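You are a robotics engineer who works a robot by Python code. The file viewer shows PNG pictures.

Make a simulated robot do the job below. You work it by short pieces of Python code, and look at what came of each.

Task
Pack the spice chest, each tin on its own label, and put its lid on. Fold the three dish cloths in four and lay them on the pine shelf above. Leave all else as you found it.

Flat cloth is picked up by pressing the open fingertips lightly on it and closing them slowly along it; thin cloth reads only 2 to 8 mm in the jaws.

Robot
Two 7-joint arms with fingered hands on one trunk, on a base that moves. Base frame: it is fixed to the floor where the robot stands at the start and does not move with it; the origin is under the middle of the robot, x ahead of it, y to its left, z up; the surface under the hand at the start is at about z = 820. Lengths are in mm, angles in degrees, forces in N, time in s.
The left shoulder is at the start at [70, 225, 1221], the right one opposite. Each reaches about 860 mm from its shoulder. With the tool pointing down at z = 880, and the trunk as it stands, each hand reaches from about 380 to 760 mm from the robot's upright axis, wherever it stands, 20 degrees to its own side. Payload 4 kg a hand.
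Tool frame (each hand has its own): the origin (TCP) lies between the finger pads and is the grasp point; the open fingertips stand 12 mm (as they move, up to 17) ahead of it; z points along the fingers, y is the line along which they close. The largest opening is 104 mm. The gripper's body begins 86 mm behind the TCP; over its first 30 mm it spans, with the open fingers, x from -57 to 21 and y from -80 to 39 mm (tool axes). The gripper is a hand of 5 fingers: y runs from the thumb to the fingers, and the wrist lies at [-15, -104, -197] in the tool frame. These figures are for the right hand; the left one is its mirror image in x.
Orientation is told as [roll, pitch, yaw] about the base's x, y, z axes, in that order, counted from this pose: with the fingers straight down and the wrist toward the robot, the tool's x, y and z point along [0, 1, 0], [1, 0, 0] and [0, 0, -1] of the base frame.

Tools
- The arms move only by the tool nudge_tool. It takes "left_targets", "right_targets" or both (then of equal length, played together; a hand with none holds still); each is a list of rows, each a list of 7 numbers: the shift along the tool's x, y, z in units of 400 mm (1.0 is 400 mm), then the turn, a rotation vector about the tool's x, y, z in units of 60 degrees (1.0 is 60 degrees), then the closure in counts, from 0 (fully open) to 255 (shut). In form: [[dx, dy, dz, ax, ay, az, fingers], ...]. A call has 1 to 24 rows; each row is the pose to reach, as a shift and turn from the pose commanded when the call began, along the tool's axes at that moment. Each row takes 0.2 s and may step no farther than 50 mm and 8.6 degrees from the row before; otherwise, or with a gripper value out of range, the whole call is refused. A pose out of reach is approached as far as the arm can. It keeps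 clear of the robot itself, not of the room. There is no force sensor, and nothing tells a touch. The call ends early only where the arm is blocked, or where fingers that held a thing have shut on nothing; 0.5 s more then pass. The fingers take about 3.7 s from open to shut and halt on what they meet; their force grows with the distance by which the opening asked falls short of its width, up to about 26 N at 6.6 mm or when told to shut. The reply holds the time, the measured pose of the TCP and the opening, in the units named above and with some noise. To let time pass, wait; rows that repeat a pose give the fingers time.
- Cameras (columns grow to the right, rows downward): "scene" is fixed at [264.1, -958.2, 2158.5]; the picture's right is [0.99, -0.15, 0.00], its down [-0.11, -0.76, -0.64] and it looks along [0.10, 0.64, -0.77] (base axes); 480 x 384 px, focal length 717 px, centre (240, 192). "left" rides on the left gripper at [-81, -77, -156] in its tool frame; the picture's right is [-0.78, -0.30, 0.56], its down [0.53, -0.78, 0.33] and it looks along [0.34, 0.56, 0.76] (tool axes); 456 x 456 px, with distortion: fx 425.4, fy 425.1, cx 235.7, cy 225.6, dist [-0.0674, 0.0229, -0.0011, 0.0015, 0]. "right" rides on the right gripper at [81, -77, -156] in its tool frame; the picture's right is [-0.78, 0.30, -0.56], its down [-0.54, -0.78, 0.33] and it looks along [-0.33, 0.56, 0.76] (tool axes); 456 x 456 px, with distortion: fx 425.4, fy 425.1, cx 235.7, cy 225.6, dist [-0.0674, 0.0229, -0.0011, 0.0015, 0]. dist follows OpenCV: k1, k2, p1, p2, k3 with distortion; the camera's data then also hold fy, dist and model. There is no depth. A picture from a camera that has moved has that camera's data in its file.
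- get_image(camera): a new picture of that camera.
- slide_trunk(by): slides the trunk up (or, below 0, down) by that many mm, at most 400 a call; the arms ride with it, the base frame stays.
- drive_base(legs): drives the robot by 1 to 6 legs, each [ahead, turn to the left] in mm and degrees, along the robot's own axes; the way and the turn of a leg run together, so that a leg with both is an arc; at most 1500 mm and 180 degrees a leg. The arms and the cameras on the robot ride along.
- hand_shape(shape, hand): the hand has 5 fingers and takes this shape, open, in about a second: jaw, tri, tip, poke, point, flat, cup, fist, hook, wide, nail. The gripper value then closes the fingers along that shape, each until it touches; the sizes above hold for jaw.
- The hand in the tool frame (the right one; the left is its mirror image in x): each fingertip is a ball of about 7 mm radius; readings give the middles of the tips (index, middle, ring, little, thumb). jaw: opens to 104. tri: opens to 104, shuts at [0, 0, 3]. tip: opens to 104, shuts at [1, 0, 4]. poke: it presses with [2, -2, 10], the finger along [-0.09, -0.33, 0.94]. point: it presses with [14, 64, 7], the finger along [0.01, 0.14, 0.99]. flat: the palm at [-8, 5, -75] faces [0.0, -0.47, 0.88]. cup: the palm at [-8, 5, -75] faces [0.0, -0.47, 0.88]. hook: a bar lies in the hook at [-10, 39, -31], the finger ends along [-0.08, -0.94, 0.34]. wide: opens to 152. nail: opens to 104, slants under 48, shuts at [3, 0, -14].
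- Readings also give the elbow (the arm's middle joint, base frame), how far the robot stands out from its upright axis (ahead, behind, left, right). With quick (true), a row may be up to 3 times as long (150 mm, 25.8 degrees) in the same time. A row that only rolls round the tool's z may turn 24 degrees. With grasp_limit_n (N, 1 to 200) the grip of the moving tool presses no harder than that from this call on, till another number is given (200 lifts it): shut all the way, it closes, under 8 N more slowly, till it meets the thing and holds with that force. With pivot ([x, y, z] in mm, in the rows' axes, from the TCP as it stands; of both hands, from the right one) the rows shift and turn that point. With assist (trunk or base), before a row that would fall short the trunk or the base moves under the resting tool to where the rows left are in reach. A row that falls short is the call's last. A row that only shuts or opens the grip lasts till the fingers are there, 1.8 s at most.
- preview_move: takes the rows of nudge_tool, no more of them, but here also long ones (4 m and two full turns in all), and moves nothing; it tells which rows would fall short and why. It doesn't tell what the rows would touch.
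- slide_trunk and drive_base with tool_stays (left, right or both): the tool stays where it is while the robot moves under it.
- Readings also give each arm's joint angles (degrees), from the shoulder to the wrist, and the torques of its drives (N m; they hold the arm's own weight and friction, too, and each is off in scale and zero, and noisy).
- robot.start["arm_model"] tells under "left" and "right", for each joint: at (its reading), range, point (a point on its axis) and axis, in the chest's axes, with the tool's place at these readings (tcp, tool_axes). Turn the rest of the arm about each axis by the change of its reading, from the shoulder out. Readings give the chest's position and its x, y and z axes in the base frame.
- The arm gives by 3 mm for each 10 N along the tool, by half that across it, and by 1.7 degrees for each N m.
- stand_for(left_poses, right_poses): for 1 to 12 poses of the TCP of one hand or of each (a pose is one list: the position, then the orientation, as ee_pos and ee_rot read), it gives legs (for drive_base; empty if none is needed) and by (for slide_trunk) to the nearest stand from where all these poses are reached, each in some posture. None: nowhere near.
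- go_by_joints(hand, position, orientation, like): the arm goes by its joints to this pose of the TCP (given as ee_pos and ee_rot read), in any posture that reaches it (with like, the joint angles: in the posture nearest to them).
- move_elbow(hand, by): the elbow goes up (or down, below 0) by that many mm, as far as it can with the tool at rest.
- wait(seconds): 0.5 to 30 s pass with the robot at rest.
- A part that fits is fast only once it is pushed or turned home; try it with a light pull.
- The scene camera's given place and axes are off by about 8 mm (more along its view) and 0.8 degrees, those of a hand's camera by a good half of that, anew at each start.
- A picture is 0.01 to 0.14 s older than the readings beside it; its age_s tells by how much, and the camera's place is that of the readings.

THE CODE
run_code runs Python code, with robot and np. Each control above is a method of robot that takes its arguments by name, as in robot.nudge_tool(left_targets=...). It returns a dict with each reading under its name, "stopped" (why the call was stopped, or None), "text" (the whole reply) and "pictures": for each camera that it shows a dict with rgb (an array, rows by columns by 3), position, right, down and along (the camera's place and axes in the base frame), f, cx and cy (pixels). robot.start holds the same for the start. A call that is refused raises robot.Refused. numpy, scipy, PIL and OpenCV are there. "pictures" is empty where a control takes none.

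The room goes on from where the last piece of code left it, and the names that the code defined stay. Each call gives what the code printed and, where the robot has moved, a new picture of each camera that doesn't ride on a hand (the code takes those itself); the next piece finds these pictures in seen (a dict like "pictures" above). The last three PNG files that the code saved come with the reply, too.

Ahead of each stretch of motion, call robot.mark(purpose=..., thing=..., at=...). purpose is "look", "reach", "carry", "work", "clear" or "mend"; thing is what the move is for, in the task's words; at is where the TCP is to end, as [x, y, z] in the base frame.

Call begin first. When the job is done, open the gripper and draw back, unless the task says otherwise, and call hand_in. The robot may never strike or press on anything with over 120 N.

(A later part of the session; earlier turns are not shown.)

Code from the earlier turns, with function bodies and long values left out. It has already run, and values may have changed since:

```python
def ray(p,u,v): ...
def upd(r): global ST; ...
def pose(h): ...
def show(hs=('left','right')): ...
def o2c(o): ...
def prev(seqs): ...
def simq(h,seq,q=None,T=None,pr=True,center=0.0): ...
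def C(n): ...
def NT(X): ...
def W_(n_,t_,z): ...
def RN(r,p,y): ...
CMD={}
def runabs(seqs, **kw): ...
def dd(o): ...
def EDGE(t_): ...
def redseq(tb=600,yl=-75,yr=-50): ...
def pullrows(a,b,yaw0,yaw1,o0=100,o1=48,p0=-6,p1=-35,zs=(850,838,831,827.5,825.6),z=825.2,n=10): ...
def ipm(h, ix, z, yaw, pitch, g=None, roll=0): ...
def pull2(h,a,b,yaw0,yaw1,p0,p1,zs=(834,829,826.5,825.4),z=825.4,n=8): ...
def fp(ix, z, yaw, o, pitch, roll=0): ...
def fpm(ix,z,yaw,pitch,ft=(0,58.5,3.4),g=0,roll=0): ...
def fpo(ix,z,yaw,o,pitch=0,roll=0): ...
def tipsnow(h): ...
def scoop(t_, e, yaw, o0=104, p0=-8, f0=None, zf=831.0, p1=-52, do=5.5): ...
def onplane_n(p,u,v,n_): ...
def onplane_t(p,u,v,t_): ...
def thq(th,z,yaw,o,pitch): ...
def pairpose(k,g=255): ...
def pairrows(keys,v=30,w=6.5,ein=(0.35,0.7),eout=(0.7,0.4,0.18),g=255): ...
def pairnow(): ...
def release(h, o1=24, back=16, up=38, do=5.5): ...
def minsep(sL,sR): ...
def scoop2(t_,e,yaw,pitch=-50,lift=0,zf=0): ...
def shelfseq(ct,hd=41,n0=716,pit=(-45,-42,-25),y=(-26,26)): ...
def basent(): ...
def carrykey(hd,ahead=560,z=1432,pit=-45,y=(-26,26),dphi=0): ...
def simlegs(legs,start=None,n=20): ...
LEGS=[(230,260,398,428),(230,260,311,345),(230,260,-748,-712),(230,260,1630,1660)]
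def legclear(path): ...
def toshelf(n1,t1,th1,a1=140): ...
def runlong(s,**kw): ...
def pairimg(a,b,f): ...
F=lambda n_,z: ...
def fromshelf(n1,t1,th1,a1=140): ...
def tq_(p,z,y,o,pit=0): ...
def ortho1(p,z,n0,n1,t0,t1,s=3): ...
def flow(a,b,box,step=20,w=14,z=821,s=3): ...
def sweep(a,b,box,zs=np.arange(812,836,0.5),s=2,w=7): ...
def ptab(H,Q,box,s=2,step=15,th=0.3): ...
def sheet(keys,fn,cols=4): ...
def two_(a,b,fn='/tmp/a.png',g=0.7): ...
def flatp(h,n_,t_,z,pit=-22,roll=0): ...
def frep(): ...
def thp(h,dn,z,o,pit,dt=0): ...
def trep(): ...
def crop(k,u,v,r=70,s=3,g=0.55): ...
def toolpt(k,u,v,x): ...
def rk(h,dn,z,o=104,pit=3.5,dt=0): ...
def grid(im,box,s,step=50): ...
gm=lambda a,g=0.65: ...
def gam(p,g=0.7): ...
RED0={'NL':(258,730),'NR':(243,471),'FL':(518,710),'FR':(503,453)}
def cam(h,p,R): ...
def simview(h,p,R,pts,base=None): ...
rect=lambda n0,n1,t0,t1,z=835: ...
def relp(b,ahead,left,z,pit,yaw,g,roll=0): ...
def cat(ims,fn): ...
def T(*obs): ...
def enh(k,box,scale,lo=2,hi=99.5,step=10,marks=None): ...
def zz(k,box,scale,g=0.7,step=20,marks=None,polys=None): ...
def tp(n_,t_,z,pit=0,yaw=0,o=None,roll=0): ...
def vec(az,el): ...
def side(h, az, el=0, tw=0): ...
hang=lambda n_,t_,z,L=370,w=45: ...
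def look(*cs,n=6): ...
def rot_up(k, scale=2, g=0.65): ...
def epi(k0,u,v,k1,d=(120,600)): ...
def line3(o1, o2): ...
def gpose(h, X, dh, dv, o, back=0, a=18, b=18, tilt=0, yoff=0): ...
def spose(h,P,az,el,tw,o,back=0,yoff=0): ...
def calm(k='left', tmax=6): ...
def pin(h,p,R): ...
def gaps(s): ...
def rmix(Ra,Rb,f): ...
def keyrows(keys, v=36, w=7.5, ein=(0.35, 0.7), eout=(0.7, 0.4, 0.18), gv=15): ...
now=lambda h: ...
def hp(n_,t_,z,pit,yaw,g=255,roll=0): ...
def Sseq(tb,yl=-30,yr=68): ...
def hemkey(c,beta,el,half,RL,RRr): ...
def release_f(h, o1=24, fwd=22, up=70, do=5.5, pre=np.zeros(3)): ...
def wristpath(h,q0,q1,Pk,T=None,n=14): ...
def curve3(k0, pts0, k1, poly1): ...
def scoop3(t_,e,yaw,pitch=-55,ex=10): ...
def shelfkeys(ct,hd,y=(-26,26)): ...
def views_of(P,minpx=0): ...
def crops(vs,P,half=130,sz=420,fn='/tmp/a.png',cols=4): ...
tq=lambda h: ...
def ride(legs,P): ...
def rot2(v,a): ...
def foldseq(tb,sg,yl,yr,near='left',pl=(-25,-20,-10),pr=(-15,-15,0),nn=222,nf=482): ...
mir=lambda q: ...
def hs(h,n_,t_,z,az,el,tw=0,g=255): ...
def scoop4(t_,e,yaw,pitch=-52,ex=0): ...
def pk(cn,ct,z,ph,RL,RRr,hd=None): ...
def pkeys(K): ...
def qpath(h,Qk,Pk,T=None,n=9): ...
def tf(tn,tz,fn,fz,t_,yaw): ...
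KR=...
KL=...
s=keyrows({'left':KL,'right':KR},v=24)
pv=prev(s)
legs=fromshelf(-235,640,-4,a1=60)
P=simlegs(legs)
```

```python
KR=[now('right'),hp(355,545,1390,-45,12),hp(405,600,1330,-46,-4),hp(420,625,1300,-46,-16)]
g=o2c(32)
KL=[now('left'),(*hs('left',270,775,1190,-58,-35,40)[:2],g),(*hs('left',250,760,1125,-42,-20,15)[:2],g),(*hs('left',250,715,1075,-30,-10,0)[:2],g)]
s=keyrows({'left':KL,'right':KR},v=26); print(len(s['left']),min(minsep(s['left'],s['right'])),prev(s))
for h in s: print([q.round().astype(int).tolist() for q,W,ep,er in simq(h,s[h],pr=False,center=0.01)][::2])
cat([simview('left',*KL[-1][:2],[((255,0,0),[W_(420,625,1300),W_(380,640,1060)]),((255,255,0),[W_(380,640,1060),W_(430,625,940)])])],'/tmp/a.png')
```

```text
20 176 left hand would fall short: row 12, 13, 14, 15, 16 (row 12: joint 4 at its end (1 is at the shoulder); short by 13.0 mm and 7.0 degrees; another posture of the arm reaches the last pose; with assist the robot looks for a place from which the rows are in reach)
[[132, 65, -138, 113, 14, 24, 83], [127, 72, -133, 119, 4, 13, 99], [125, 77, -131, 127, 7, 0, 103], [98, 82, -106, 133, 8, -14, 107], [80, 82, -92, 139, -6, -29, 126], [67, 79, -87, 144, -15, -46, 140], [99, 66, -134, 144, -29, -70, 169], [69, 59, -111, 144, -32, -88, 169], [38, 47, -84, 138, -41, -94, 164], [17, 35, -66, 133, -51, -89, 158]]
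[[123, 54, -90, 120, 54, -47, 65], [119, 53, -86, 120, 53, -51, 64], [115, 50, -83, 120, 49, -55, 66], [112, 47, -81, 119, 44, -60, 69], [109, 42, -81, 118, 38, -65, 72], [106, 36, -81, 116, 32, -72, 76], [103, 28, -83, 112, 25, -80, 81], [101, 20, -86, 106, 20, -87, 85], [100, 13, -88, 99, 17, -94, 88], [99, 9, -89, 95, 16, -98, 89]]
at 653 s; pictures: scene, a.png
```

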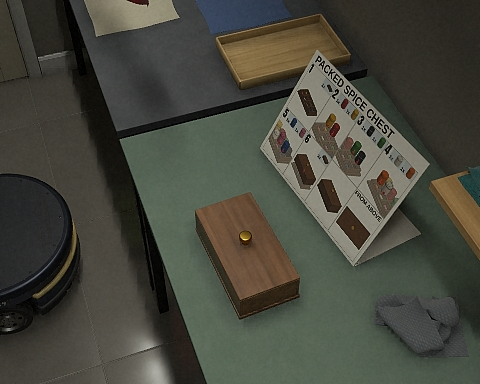

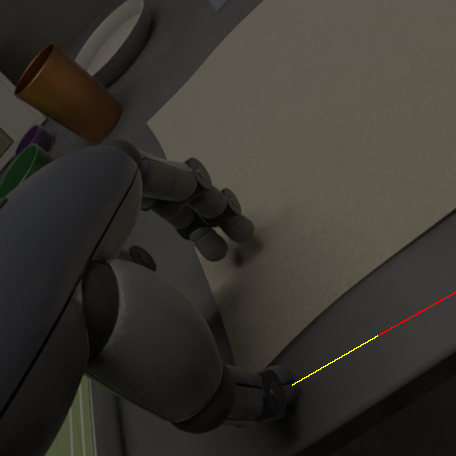

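```python
KR=[now('right'),hp(385,540,1390,-45,12),hp(460,590,1335,-46,-2),hp(490,615,1300,-46,-14)]
KL=[now('left'),(*hs('left',325,775,1185,-60,-35,40)[:2],g),(*hs('left',335,755,1120,-46,-22,15)[:2],g),(*hs('left',335,705,1070,-36,-14,0)[:2],g)]
s=keyrows({'left':KL,'right':KR},v=26); pv=prev(s); print(len(s['left']),min(minsep(s['left'],s['right'])),pv)
for h in s: print([q.round().astype(int).tolist() for q,W,ep,er in simq(h,s[h],pr=False,center=0.01)][::2])
```

```text
19 163 every row is in reach
[[131, 65, -138, 113, 15, 24, 83], [124, 70, -130, 116, 7, 14, 97], [115, 74, -122, 121, 10, 3, 100], [86, 77, -93, 125, 12, -11, 102], [64, 75, -75, 128, 1, -24, 119], [50, 70, -65, 131, -7, -39, 131], [37, 61, -57, 131, -14, -53, 138], [23, 46, -48, 129, -23, -62, 140], [13, 28, -41, 124, -34, -65, 138], [7, 18, -36, 122, -39, -61, 134]]
[[123, 54, -91, 120, 54, -47, 65], [119, 52, -86, 119, 52, -50, 64], [115, 49, -83, 117, 48, -54, 65], [111, 45, -82, 115, 43, -58, 68], [107, 40, -81, 112, 37, -62, 71], [104, 33, -82, 107, 30, -67, 74], [100, 25, -83, 100, 22, -72, 77], [97, 17, -84, 92, 16, -78, 80], [95, 10, -85, 84, 12, -83, 82], [94, 7, -84, 81, 11, -85, 82]]
at 653 s; pictures: scene
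```

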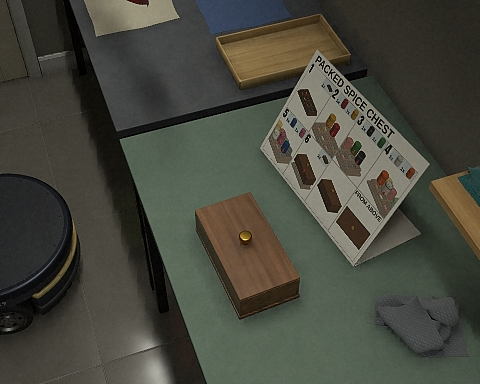

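```python
robot.mark(purpose='mend',thing='red cloth (not a dish cloth; to be put back)',at=W_(440,640,1070).tolist())
r=runabs(s); show(); calm('left',8)
look('L','R','S'); two_('L146','R147',g=0.6); cat([zz('S81',(100,0,280,110),6,0.6,10)],'/tmp/b.png')
```

```text
left [193.8, 758.5, 1070.7] [-75.8, 0.0, 64.7] open 33.3 q [26, 34, -59, 122, -34, -76, 155] elb [-190.0, 1007.0, 1052.0]
right [363.7, 696.0, 1303.9] [0.0, -45.9, -2.9] open 2.8 q [107, 7, -102, 81, 25, -80, 96] elb [67.0, 393.0, 1396.0]
base [-341.6, 589.3, 6.8] chest [-344.5, 590.2, 1301.9] t 657.3
['L146', 'R147', 'S81']
at 658 s; pictures: scene, a.png, b.png
```

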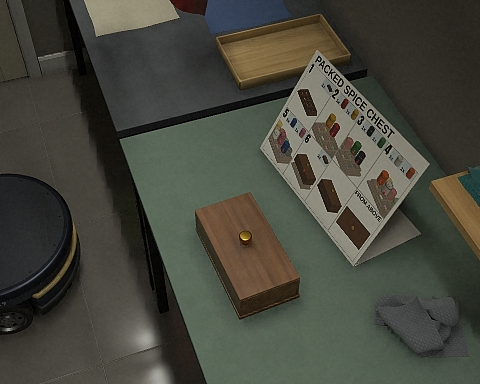

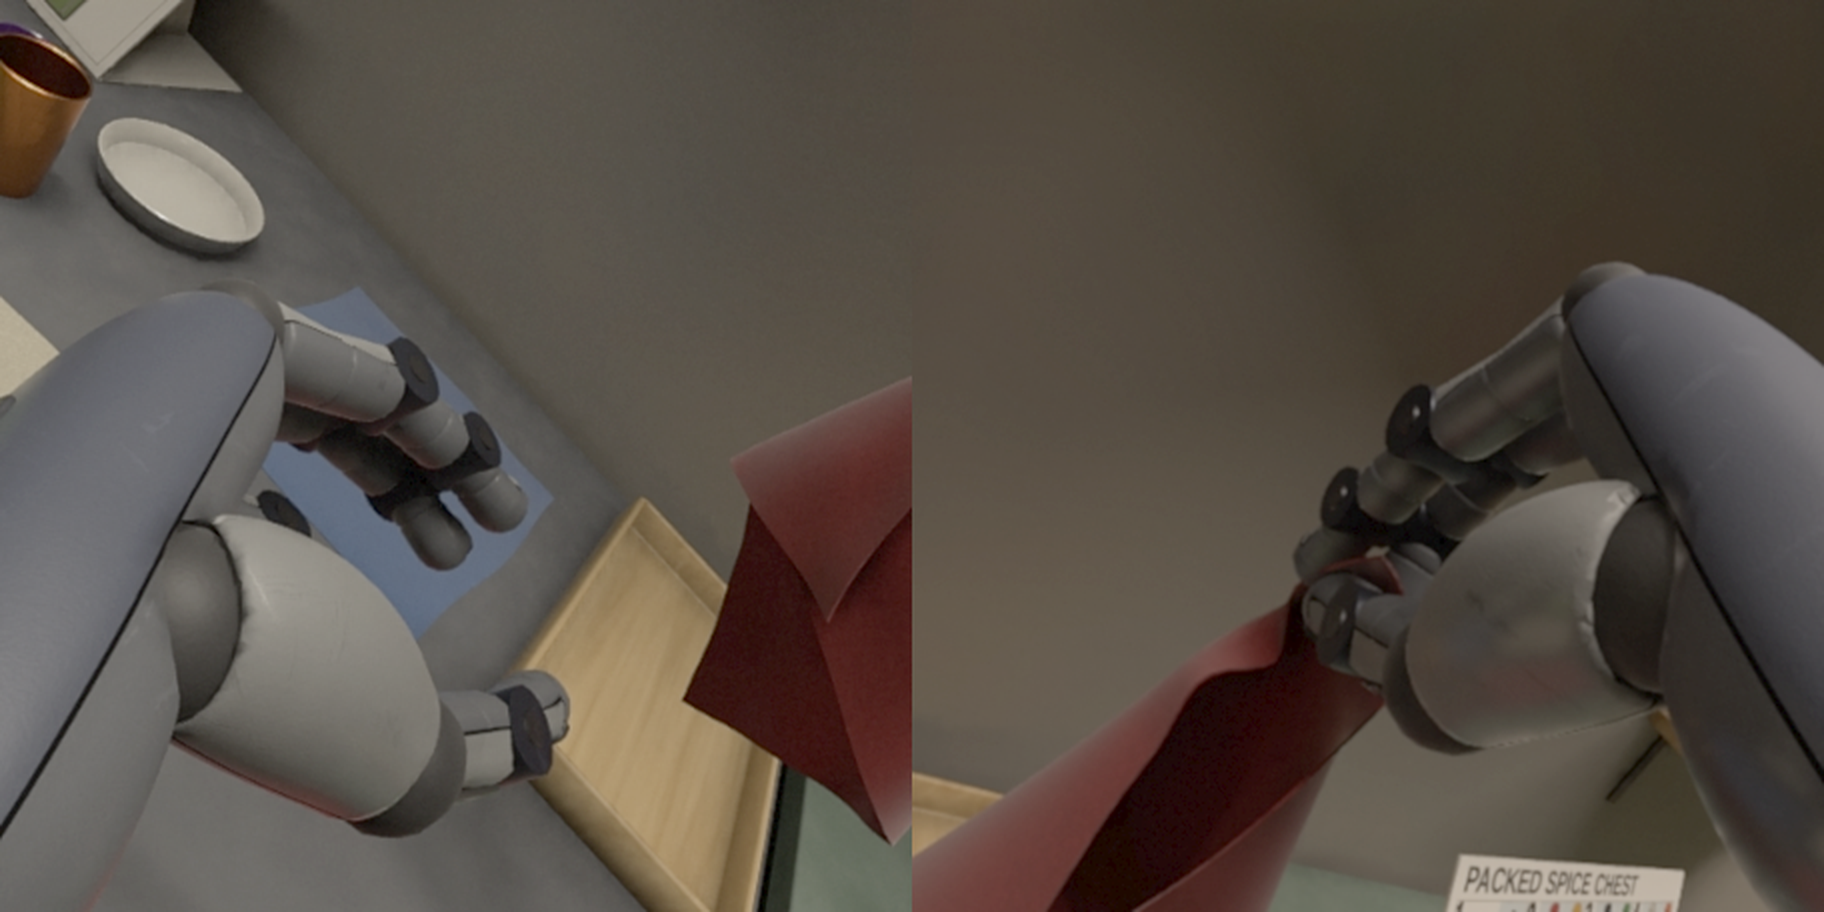

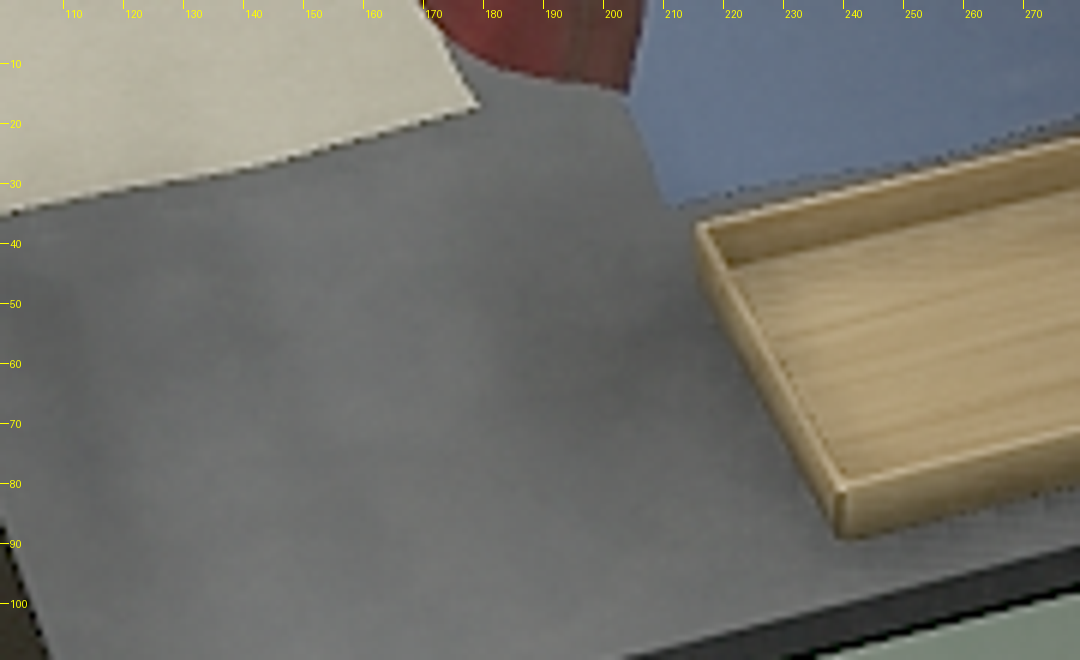

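```python
o_,d_=ray(C('L146'),414.5,310.5); Pp=pin('right',*pose('right'))
for D_ in range(220,360,15):
    X=o_+d_/np.linalg.norm(d_)*D_; print(D_,NT(X)[0].round(),round(np.linalg.norm(X-Pp)))
cat([zz('L146',(320,170,456,440),4,0.45)],'/tmp/a.png')
```

```text
220 [ 375.  651. 1110.] 225
235 [ 388.  646. 1105.] 223
250 [ 401.  641. 1100.] 221
265 [ 414.  636. 1094.] 220
280 [ 427.  631. 1089.] 220
295 [ 440.  626. 1084.] 222
310 [ 454.  621. 1079.] 224
325 [ 467.  616. 1074.] 227
340 [ 480.  611. 1069.] 232
355 [ 493.  606. 1063.] 237
at 658 s; pictures: a.png
```

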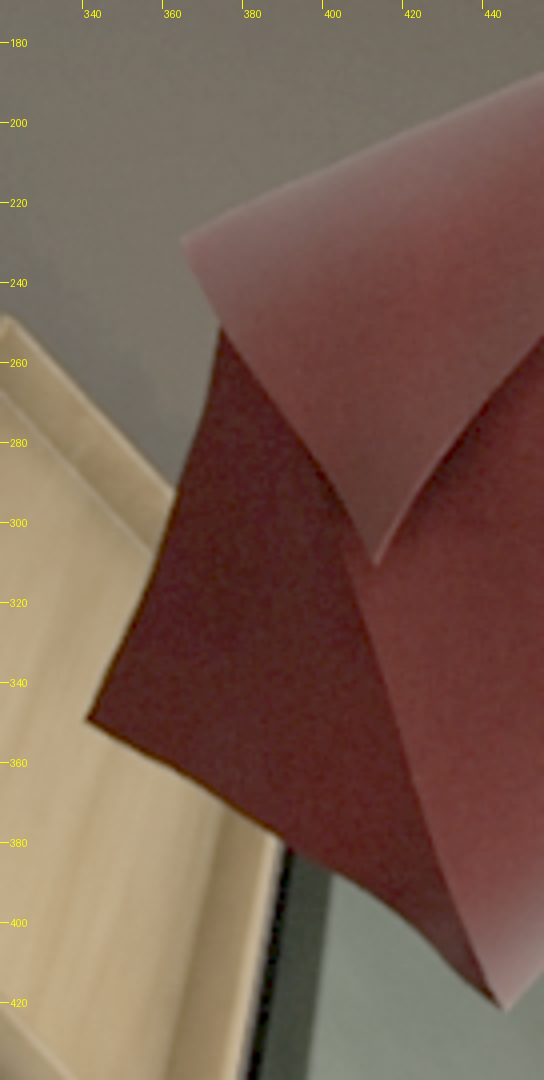

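```python
tg=(*hs('left',362,650,1110,-28,-12,0)[:2],g)
s=keyrows({'left':[(*CMD['left'],g),tg]},v=22); print(prev(s))
r=runabs(s); show(['left']); look('L'); cat([zz('L147',(0,0,456,456),2,0.5),zz('L147',(250,200,456,428),4,0.45)],'/tmp/a.png')
```

```text
every row is in reach
left [230.0, 708.5, 1110.4] [-78.0, 0.0, 72.8] open 33.3 q [32, 17, -60, 113, -39, -88, 150] elb [-132.0, 924.0, 1037.0]
base [-341.6, 589.3, 6.8] chest [-344.5, 589.8, 1301.3] t 659.2
['L147']
at 659 s; pictures: scene, a.png
```

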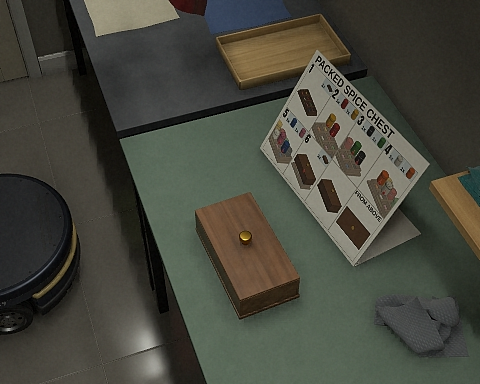

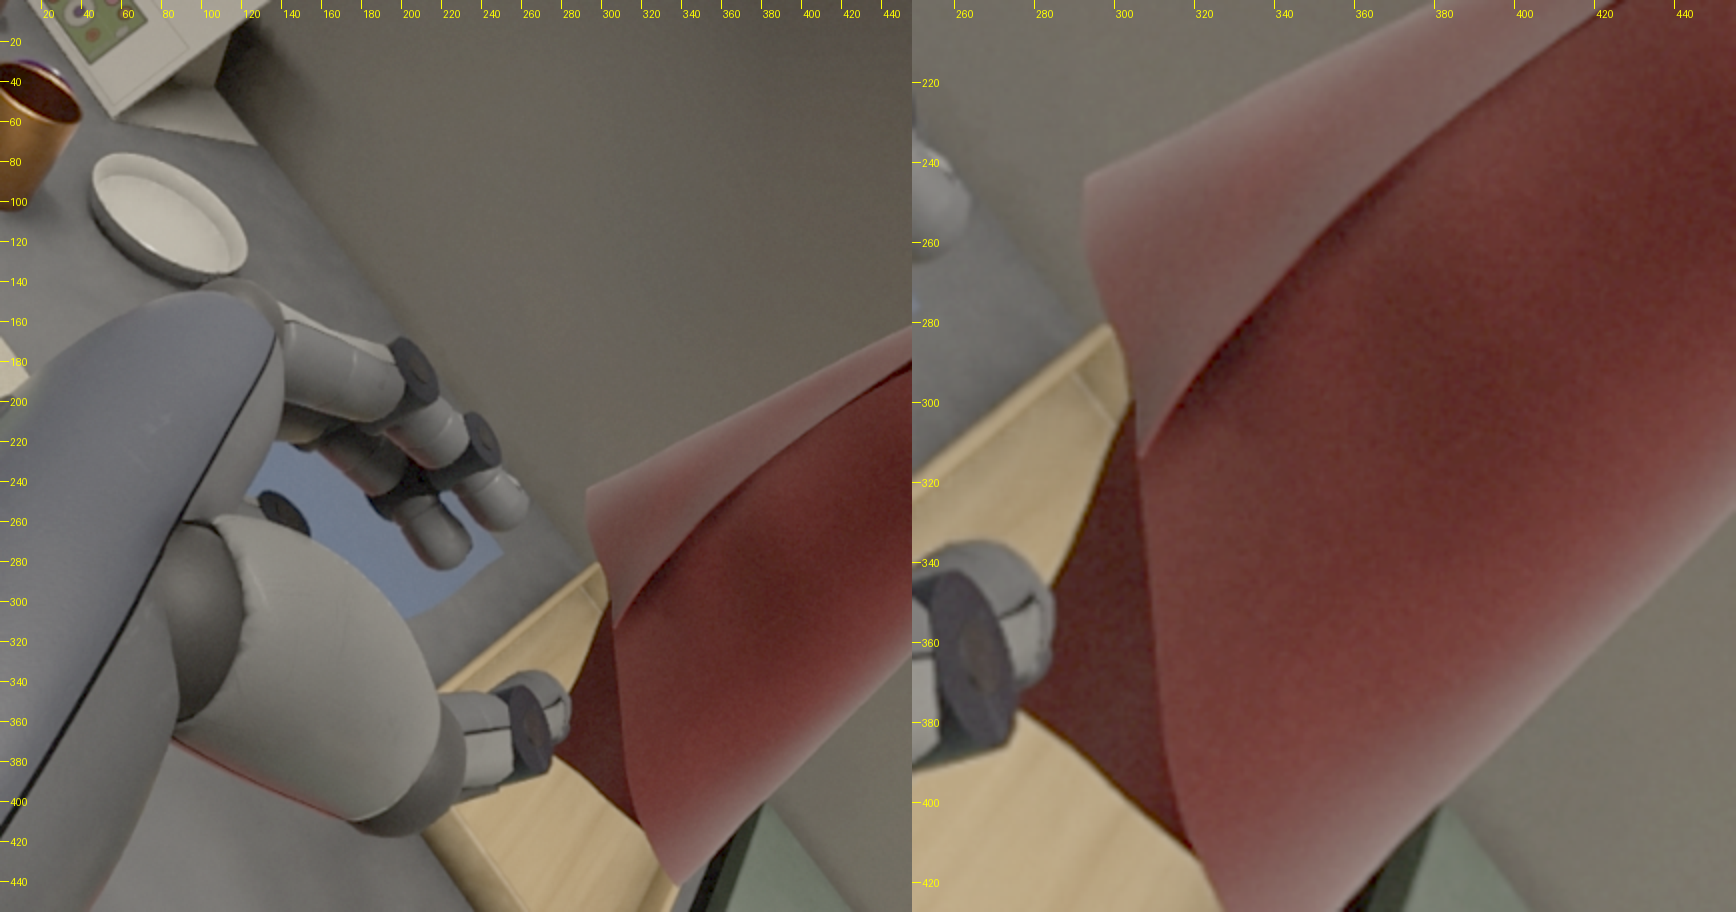

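```python
NLp=T(('L146',413.5,310.5),('L147',306.5,315)); print('NL',NLp)
print('FL',T(('L146',341.5,349),('L147',273,374)))
print('N hem'); print(curve3('L146',[(422,295),(432,280),(444,264),(455,252)],'L147',[(306.5,315),(318,299),(333,280),(352,258),(380,234),(420,204),(455,181)]))
print('L hem'); print(curve3('L146',[(406,298),(398,285),(386,268),(375,250),(365,230)],'L147',[(306.5,315),(305,299),(302,286),(295,270),(292.5,258),(293,244)]))
print('inner hem'); print(curve3('L146',[(405,308),(411,330),(418,352),(426,380),(436,402),(445,421)],'L147',[(305.5,305),(306,316),(309,345),(312,380),(316,400),(322,416),(338,443)]))
```

```text
NL (array([ 442.9,  625.9, 1083. ]), array([0.4, 0.4]))
FL (array([550.3, 587.7, 953.4]), array([2.3, 2.3]))
N hem
[[4.4880e+02 6.2910e+02 1.0917e+03 1.0000e-01]
 [4.5400e+02 6.3200e+02 1.1017e+03 0.0000e+00]
 [4.5950e+02 6.3480e+02 1.1132e+03 8.0000e-01]
 [4.6020e+02 6.3700e+02 1.1231e+03 5.0000e-01]]
L hem
[[4.5680e+02 6.3040e+02 1.0794e+03 4.0000e-01]
 [4.7070e+02 6.3650e+02 1.0762e+03 2.0000e-01]
 [4.8570e+02 6.4740e+02 1.0726e+03 3.0000e-01]
 [5.0080e+02 6.5980e+02 1.0702e+03 2.0000e-01]
 [5.3180e+02 6.7190e+02 1.0642e+03 8.0000e-01]]
inner hem
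[[4.5970e+02 6.2400e+02 1.0729e+03 4.0000e-01]
 [4.5330e+02 6.1080e+02 1.0673e+03 8.0000e-01]
 [4.4040e+02 6.0160e+02 1.0667e+03 8.0000e-01]
 [4.3260e+02 5.8610e+02 1.0607e+03 1.0000e-01]
 [4.2830e+02 5.7220e+02 1.0573e+03 3.0000e-01]
 [4.3750e+02 5.5180e+02 1.0480e+03 1.0000e-01]]
at 659 s; pictures: none, as the robot has not moved
```

```python
def hth(h,P,az,el,tw,o): R=side(h,az,el,tw); return (W_(*P)-R@np.array([0,-(o/2+7.5),2.5]),R,o2c(o))
az,el=-14,-12
K=[(*CMD['left'],g),hth('left',(400,612,1097),-19,el,0,30),hth('left',(430,611,1093),az,el,0,28),hth('left',(446,617.5,1093),az,el,0,27),hth('left',(456,625,1094),az,el,0,26),hth('left',(463,633,1095),az,el,0,25)]
s=keyrows({'left':K},v=12); pv=prev(s); print(len(s['left']),pv,[q.round().astype(int).tolist() for q,W,ep,er in simq('left',s['left'],pr=False)][-1])
if pv.startswith('every'):
    r=runabs(s); show(['left']); calm('left',3); look('L'); cat([zz('L148',(0,0,456,456),2,0.5),zz('L148',(180,200,360,400),4,0.45)],'/tmp/a.png')
```

```text
13 every row is in reach [42, 5, -55, 83, -42, -86, 158]
left [334.3, 728.6, 1095.2] [-78.0, -0.1, 86.8] open 24.9 q [42, 4, -55, 83, -43, -86, 158] elb [-76.0, 858.0, 1063.0]
base [-341.6, 589.3, 6.8] chest [-344.4, 590.0, 1302.0] t 662.5
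['L148']
at 663 s; pictures: scene, a.png
```

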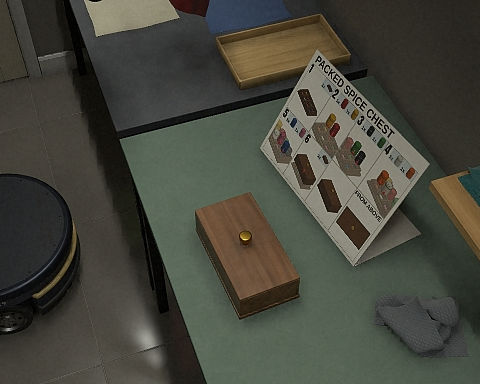

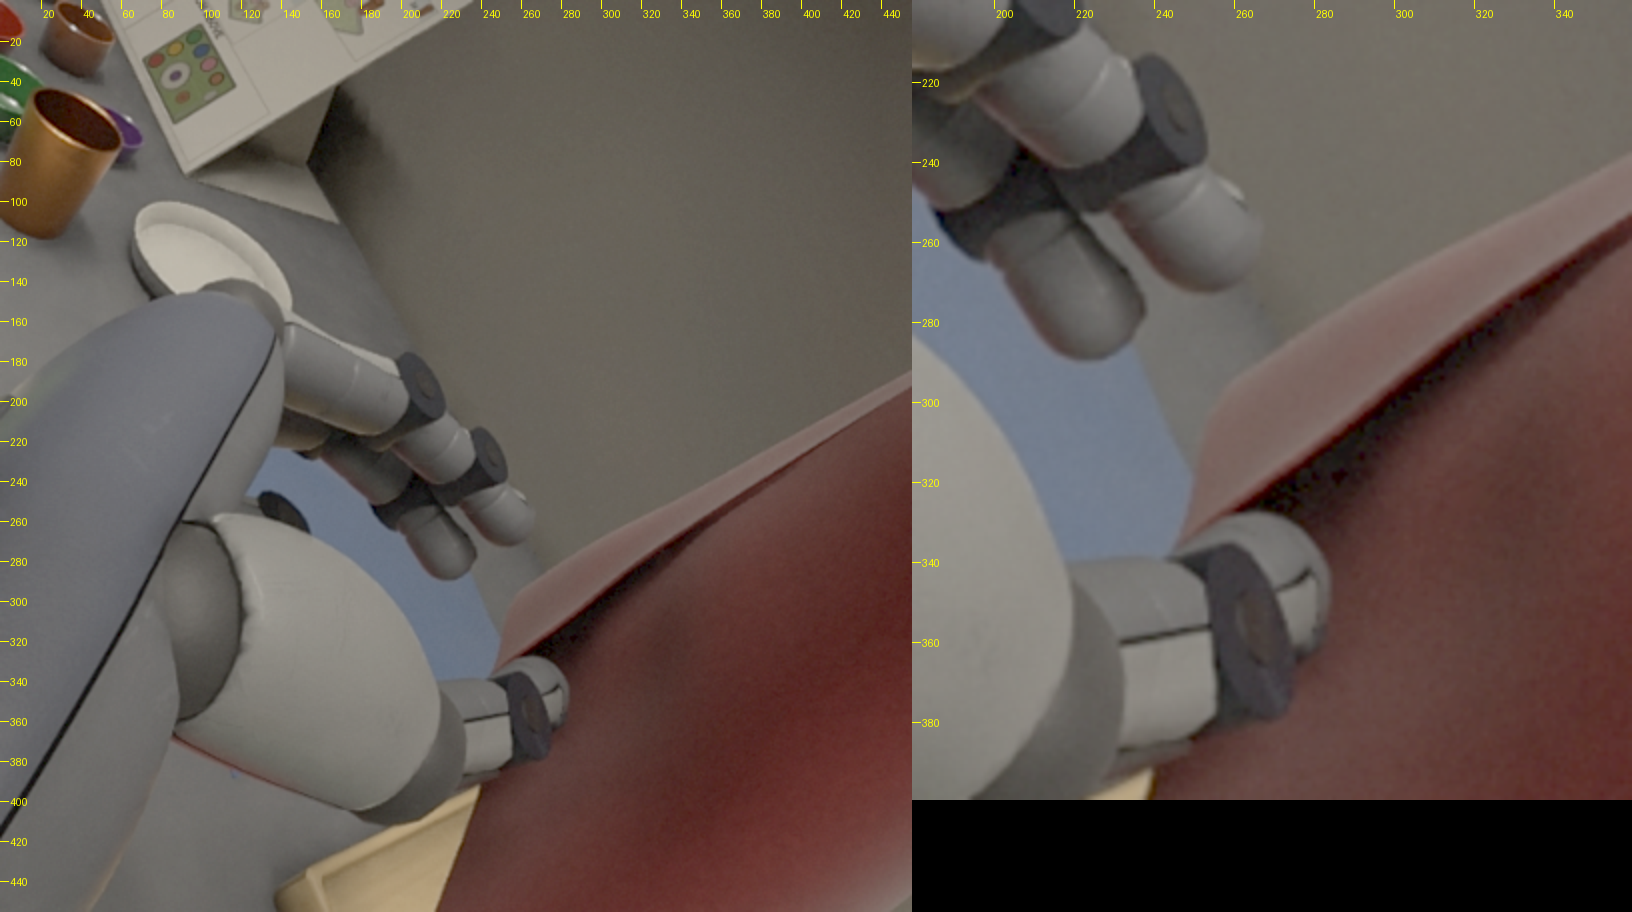

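```python
rows=[hth('left',P_,az,el,0,o) for P_,o in [((468,636,1095),24),((474,639.5,1095),22),((477,641,1095),18),((478,641.5,1095),13),((478,641.5,1095),8),((478,641.5,1095),3),((478,641.5,1095),0),((478,641.5,1095),0),((478,641.5,1095),0)]]
r=runabs({'left':rows},grasp_limit_n=12); calm('left',3); show(['left']); look('L'); cat([zz('L149',(0,0,456,456),2,0.5),zz('L149',(180,200,360,400),4,0.45)],'/tmp/a.png')
```

```text
left [347.2, 727.8, 1095.2] [-78.0, -0.1, 86.9] open 0.0 q [43, 3, -54, 80, -43, -84, 158] elb [-70.0, 851.0, 1068.0]
base [-341.6, 589.3, 6.8] chest [-344.4, 590.0, 1302.0] t 664.8
['L149']
at 666 s; pictures: scene, a.png
```

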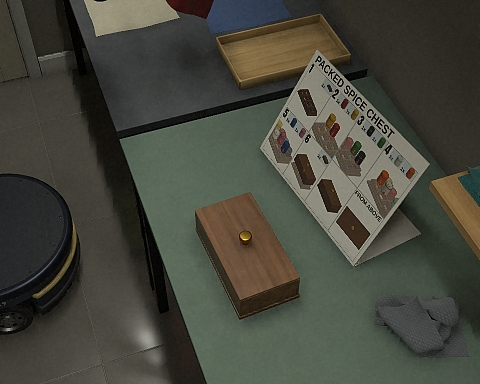

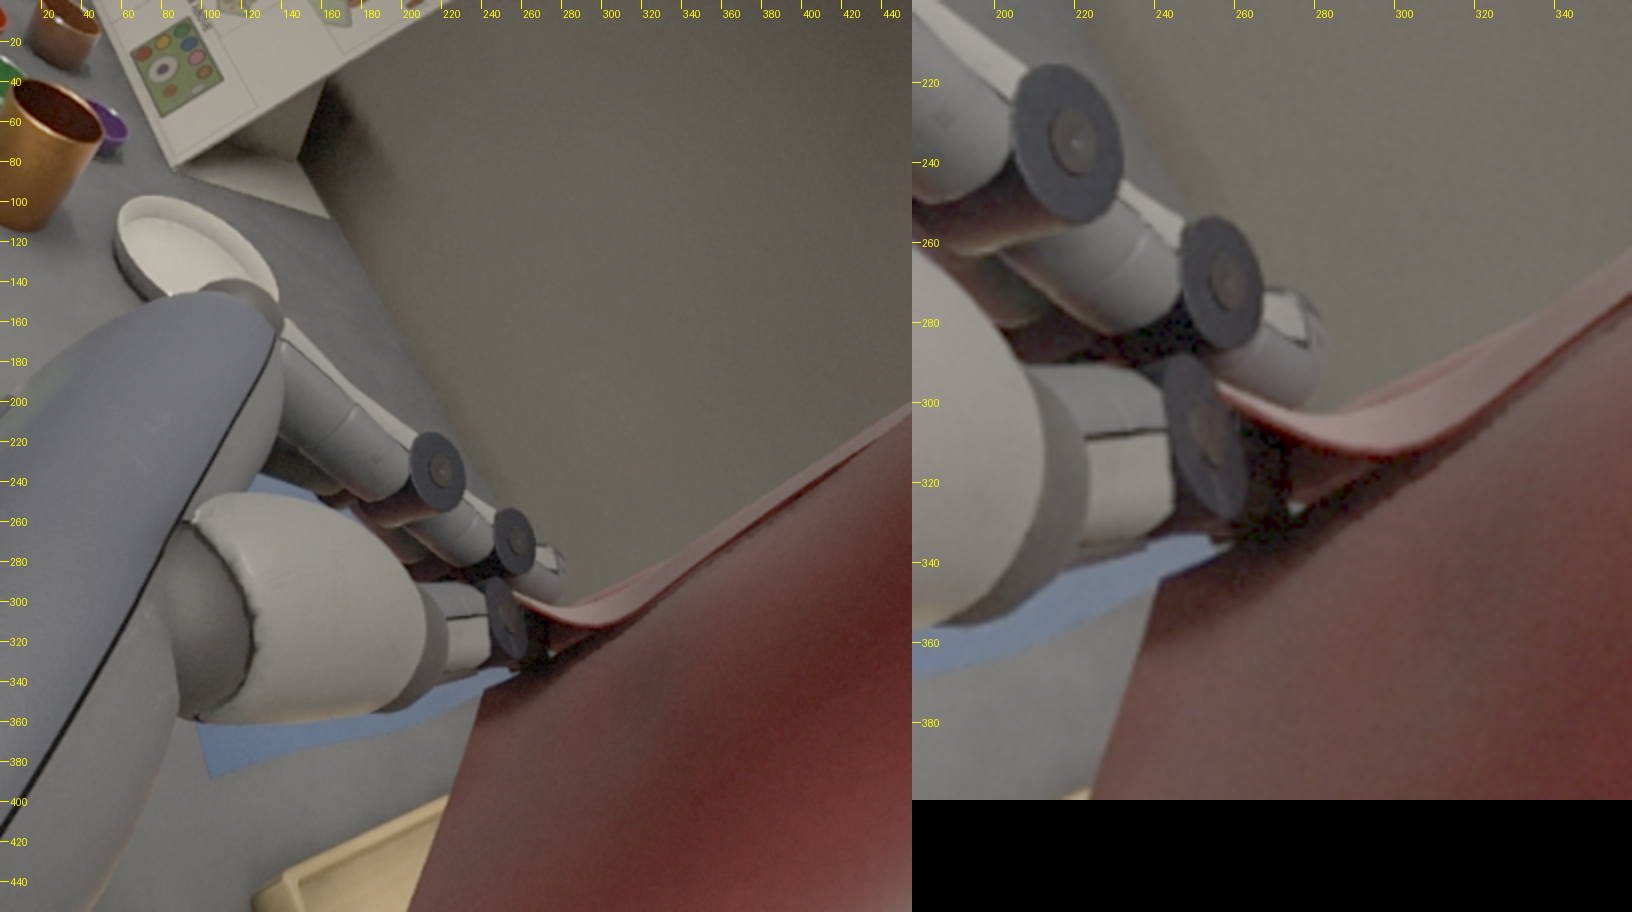

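```python
pl_,pr_=NT(pin('left',*pose('left')))[0],NT(pin('right',*pose('right')))[0]; d=pr_-pl_; c0=(pl_+pr_)/2; print(pl_.round(),pr_.round(),np.linalg.norm(d))
b0=np.degrees(np.arctan2(d[1],d[0])); e0=np.degrees(np.arcsin(d[2]/np.linalg.norm(d)))
RLa,RRa=pose('left')[1],pose('right')[1]; RLf=RN(0,-42,-30); RRf=RN(0,-38,52)
K=[(now('left'),now('right'))]
for u in (0.2,0.4,0.6,0.8,1):
    c_=c0+(np.array([500,586,1150])-c0)*np.array([u,u,u**2]); K.append(hemkey(c_,b0+(-94-b0)*min(1,u*2),e0*(1-u),np.linalg.norm(d)/2+1*u,rmix(RLa,RLf,u),rmix(RRa,RRf,u)))
s=keyrows(pkeys(K),v=20,w=6); pv=prev(s); print(len(s['left']),gaps(s),min(minsep(s['left'],s['right'])),pv)
for h in s: print([q.round().astype(int).tolist() for q,W,ep,er in simq(h,s[h],pr=False)][::3])
if pv.startswith('every'):
    robot.mark(purpose='mend',thing='red cloth (not a dish cloth; to be put back)',at=s['right'][-1][0].tolist())
    r=runabs(s); show(); calm('left',6); look('L','R','S'); two_('L150','R148',g=0.6); cat([zz('S82',(100,0,280,110),6,0.6,10)],'/tmp/b.png')
```

```text
[ 481.  647. 1094.] [ 490.  615. 1301.] 208.98131170680892
20 [209, 209, 209, 209, 210, 210, 210, 210, 210, 210, 210, 210, 210, 210, 211, 211, 211, 211, 211, 211] 90 every row is in reach
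[[43, 4, -55, 81, -42, -84, 157], [44, 14, -59, 87, -40, -76, 147], [47, 23, -62, 92, -35, -66, 136], [52, 31, -66, 94, -29, -55, 125], [60, 37, -72, 94, -20, -43, 112], [72, 41, -82, 93, -7, -32, 96], [83, 41, -93, 90, 4, -24, 85]]
[[107, 8, -102, 82, 24, -79, 95], [107, 18, -102, 89, 23, -65, 93], [106, 29, -104, 93, 21, -48, 89], [105, 36, -106, 92, 22, -29, 84], [104, 39, -111, 86, 24, -8, 79], [103, 37, -118, 75, 23, 14, 78], [100, 34, -121, 65, 21, 29, 78]]
left [367.0, 774.2, 1153.5] [0.1, -42.2, -19.3] open 0.0 q [84, 41, -94, 90, 5, -24, 85] elb [-65.0, 1051.0, 1274.0]
right [393.0, 563.8, 1154.2] [0.4, -38.2, 62.7] open 2.8 q [100, 34, -122, 63, 23, 31, 78] elb [51.0, 240.0, 1340.0]
base [-341.6, 589.3, 6.8] chest [-344.3, 590.1, 1302.1] t 670.8
['L150', 'R148', 'S82']
at 672 s; pictures: scene, a.png, b.png
```

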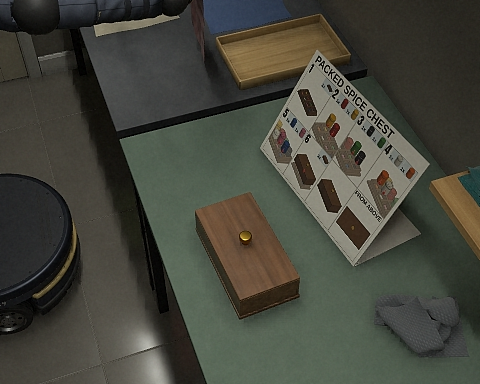

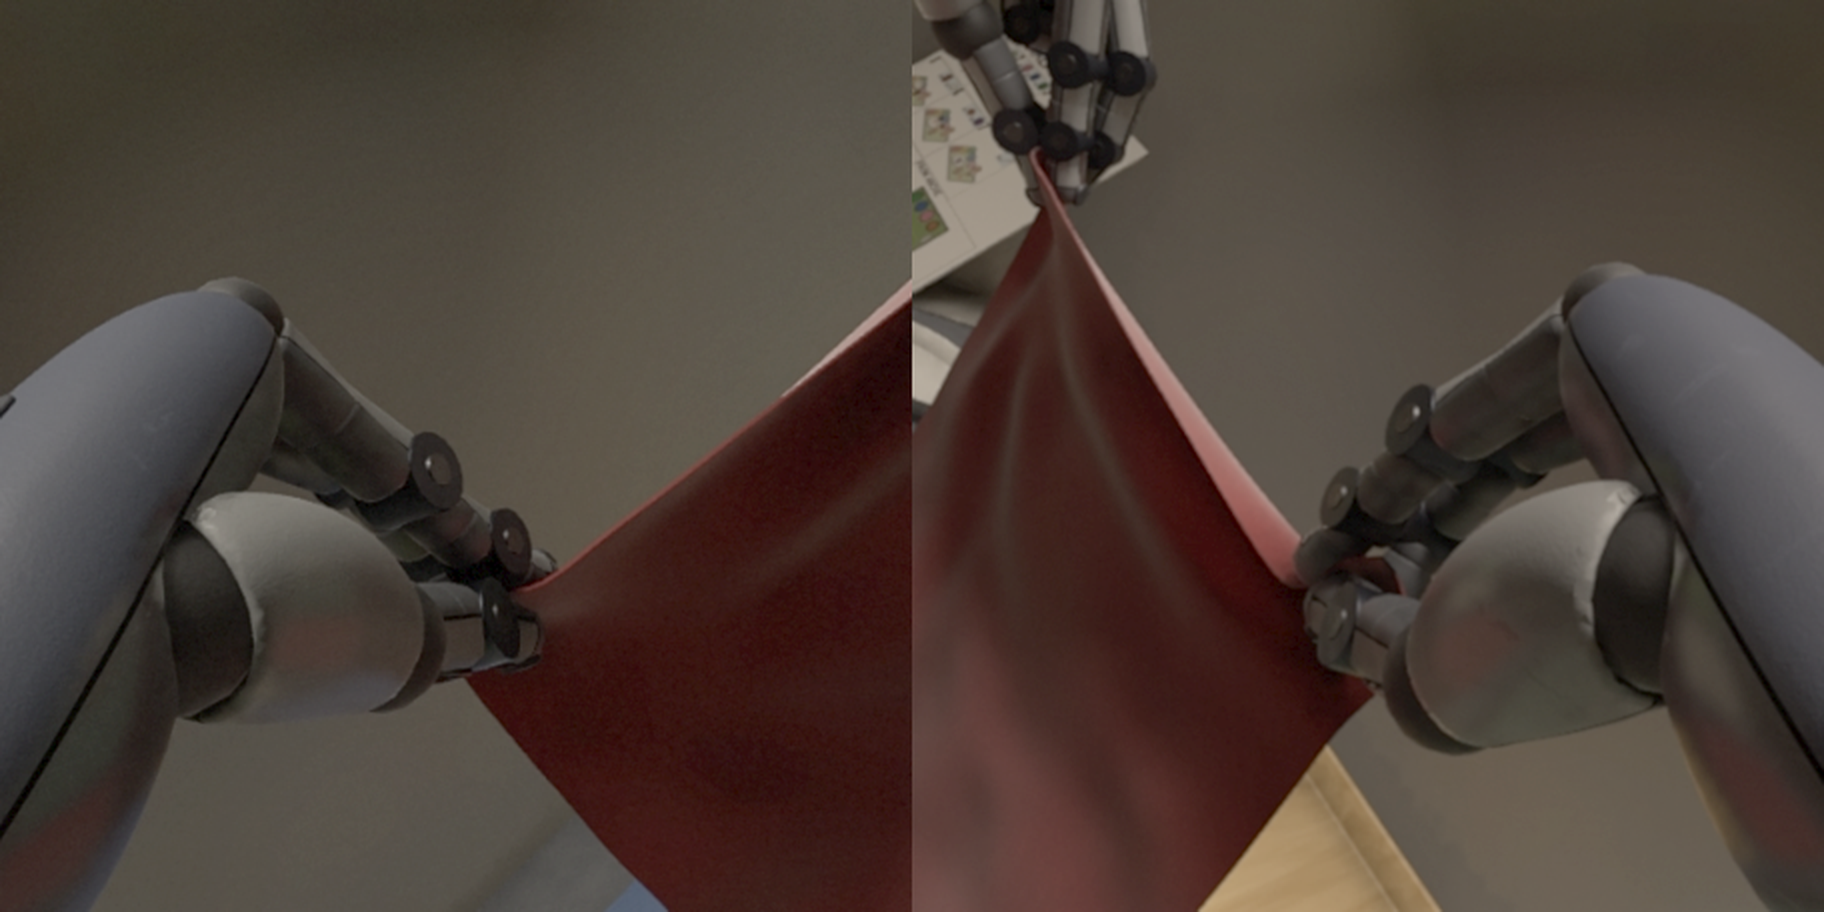

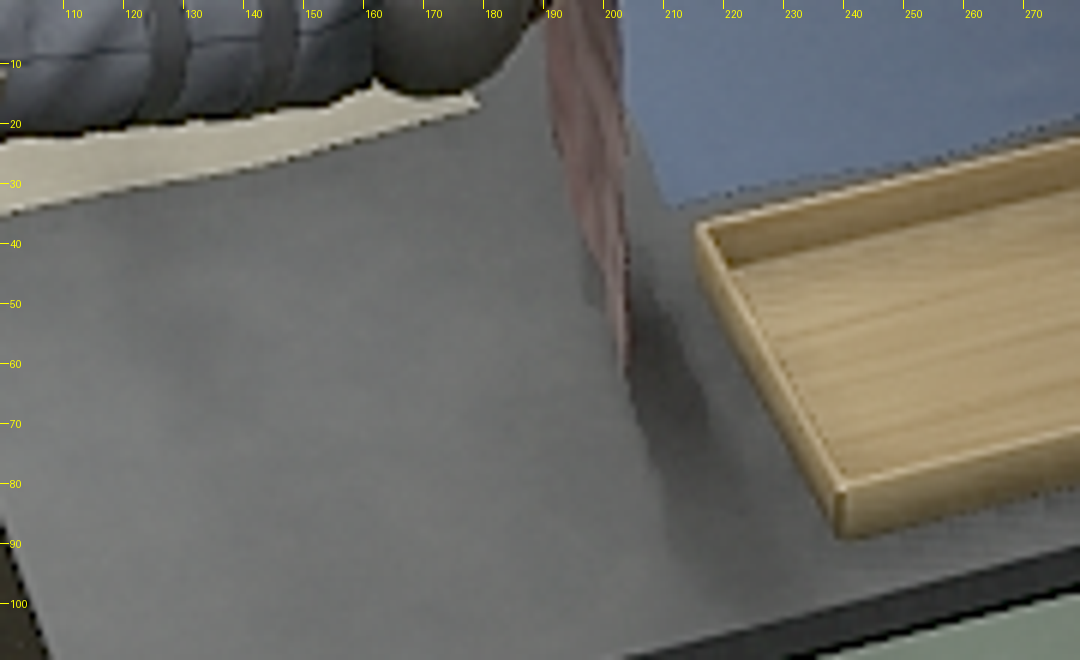

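```python
print(onplane_n(C('S82'),204,62,495))
RL1=RN(0,-36,-32); RR1=RN(0,-34,50)
KK=[((*CMD['left'],255),(*CMD['right'],255))]
for cn,ct_,z,u in [(530,582,1118,0),(538,580,1092,0),(522,581,1068,0.1),(490,583.5,1032,0.25),(430,588,972,0.45),(350,594,898,0.7),(292,598,852,0.9),(263,600,835,1)]:
    KK.append(hemkey((cn,ct_,z),-93.6,0,105.7,rmix(RLf,RL1,u),rmix(RRf,RR1,u)))
s=keyrows(pkeys(KK),v=21); pv=prev(s); print(len(s['left']),pv)
for h in s: print([q.round().astype(int).tolist() for q,W,ep,er in simq(h,s[h],pr=False)][::4])
```

```text
[495.  481.  903.7]
25 every row is in reach
[[84, 40, -94, 88, 5, -23, 85], [73, 34, -87, 76, -6, -16, 87], [62, 38, -82, 85, -15, -21, 88], [50, 41, -77, 92, -26, -24, 91], [38, 42, -73, 96, -38, -26, 95], [26, 43, -71, 98, -51, -27, 101], [20, 43, -70, 100, -58, -29, 104]]
[[99, 33, -122, 61, 23, 32, 78], [88, 25, -120, 43, 24, 40, 75], [83, 34, -115, 61, 26, 30, 63], [74, 41, -108, 73, 27, 23, 51], [62, 45, -99, 81, 29, 18, 38], [47, 48, -89, 86, 31, 16, 26], [37, 50, -83, 89, 32, 15, 19]]
at 672 s; pictures: scene
```

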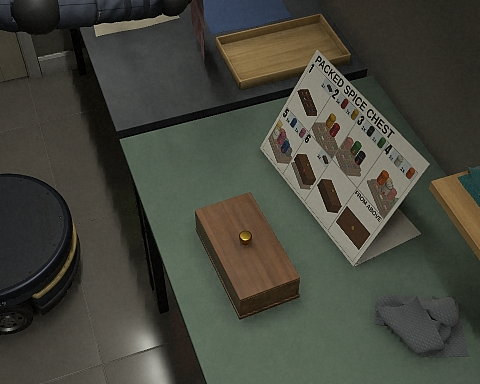

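```python
robot.mark(purpose='mend',thing='red cloth (not a dish cloth; to be put back)',at=s['right'][-1][0].tolist())
r=runlong(s); show(); look('L','R','S'); two_('L151','R149',g=0.6)
bo=(180,620,380,820)
cat([grid(gm(ortho1(C(k),821,*bo,1.6)),bo,1.6) for k in ('S0','S83')],'/tmp/b.png')
```

```text
left [131.4, 743.9, 839.1] [-0.1, -36.3, -21.2] open 0.0 q [20, 44, -71, 100, -59, -29, 106] elb [-233.0, 1045.0, 1068.0]
right [158.1, 532.7, 840.3] [0.1, -34.2, 61.0] open 2.8 q [36, 50, -82, 89, 27, 14, 22] elb [-86.0, 153.0, 1119.0]
base [-341.6, 589.3, 6.8] chest [-344.5, 590.1, 1302.2] t 677.6
['L151', 'R149', 'S83']
at 678 s; pictures: scene, a.png, b.png
```

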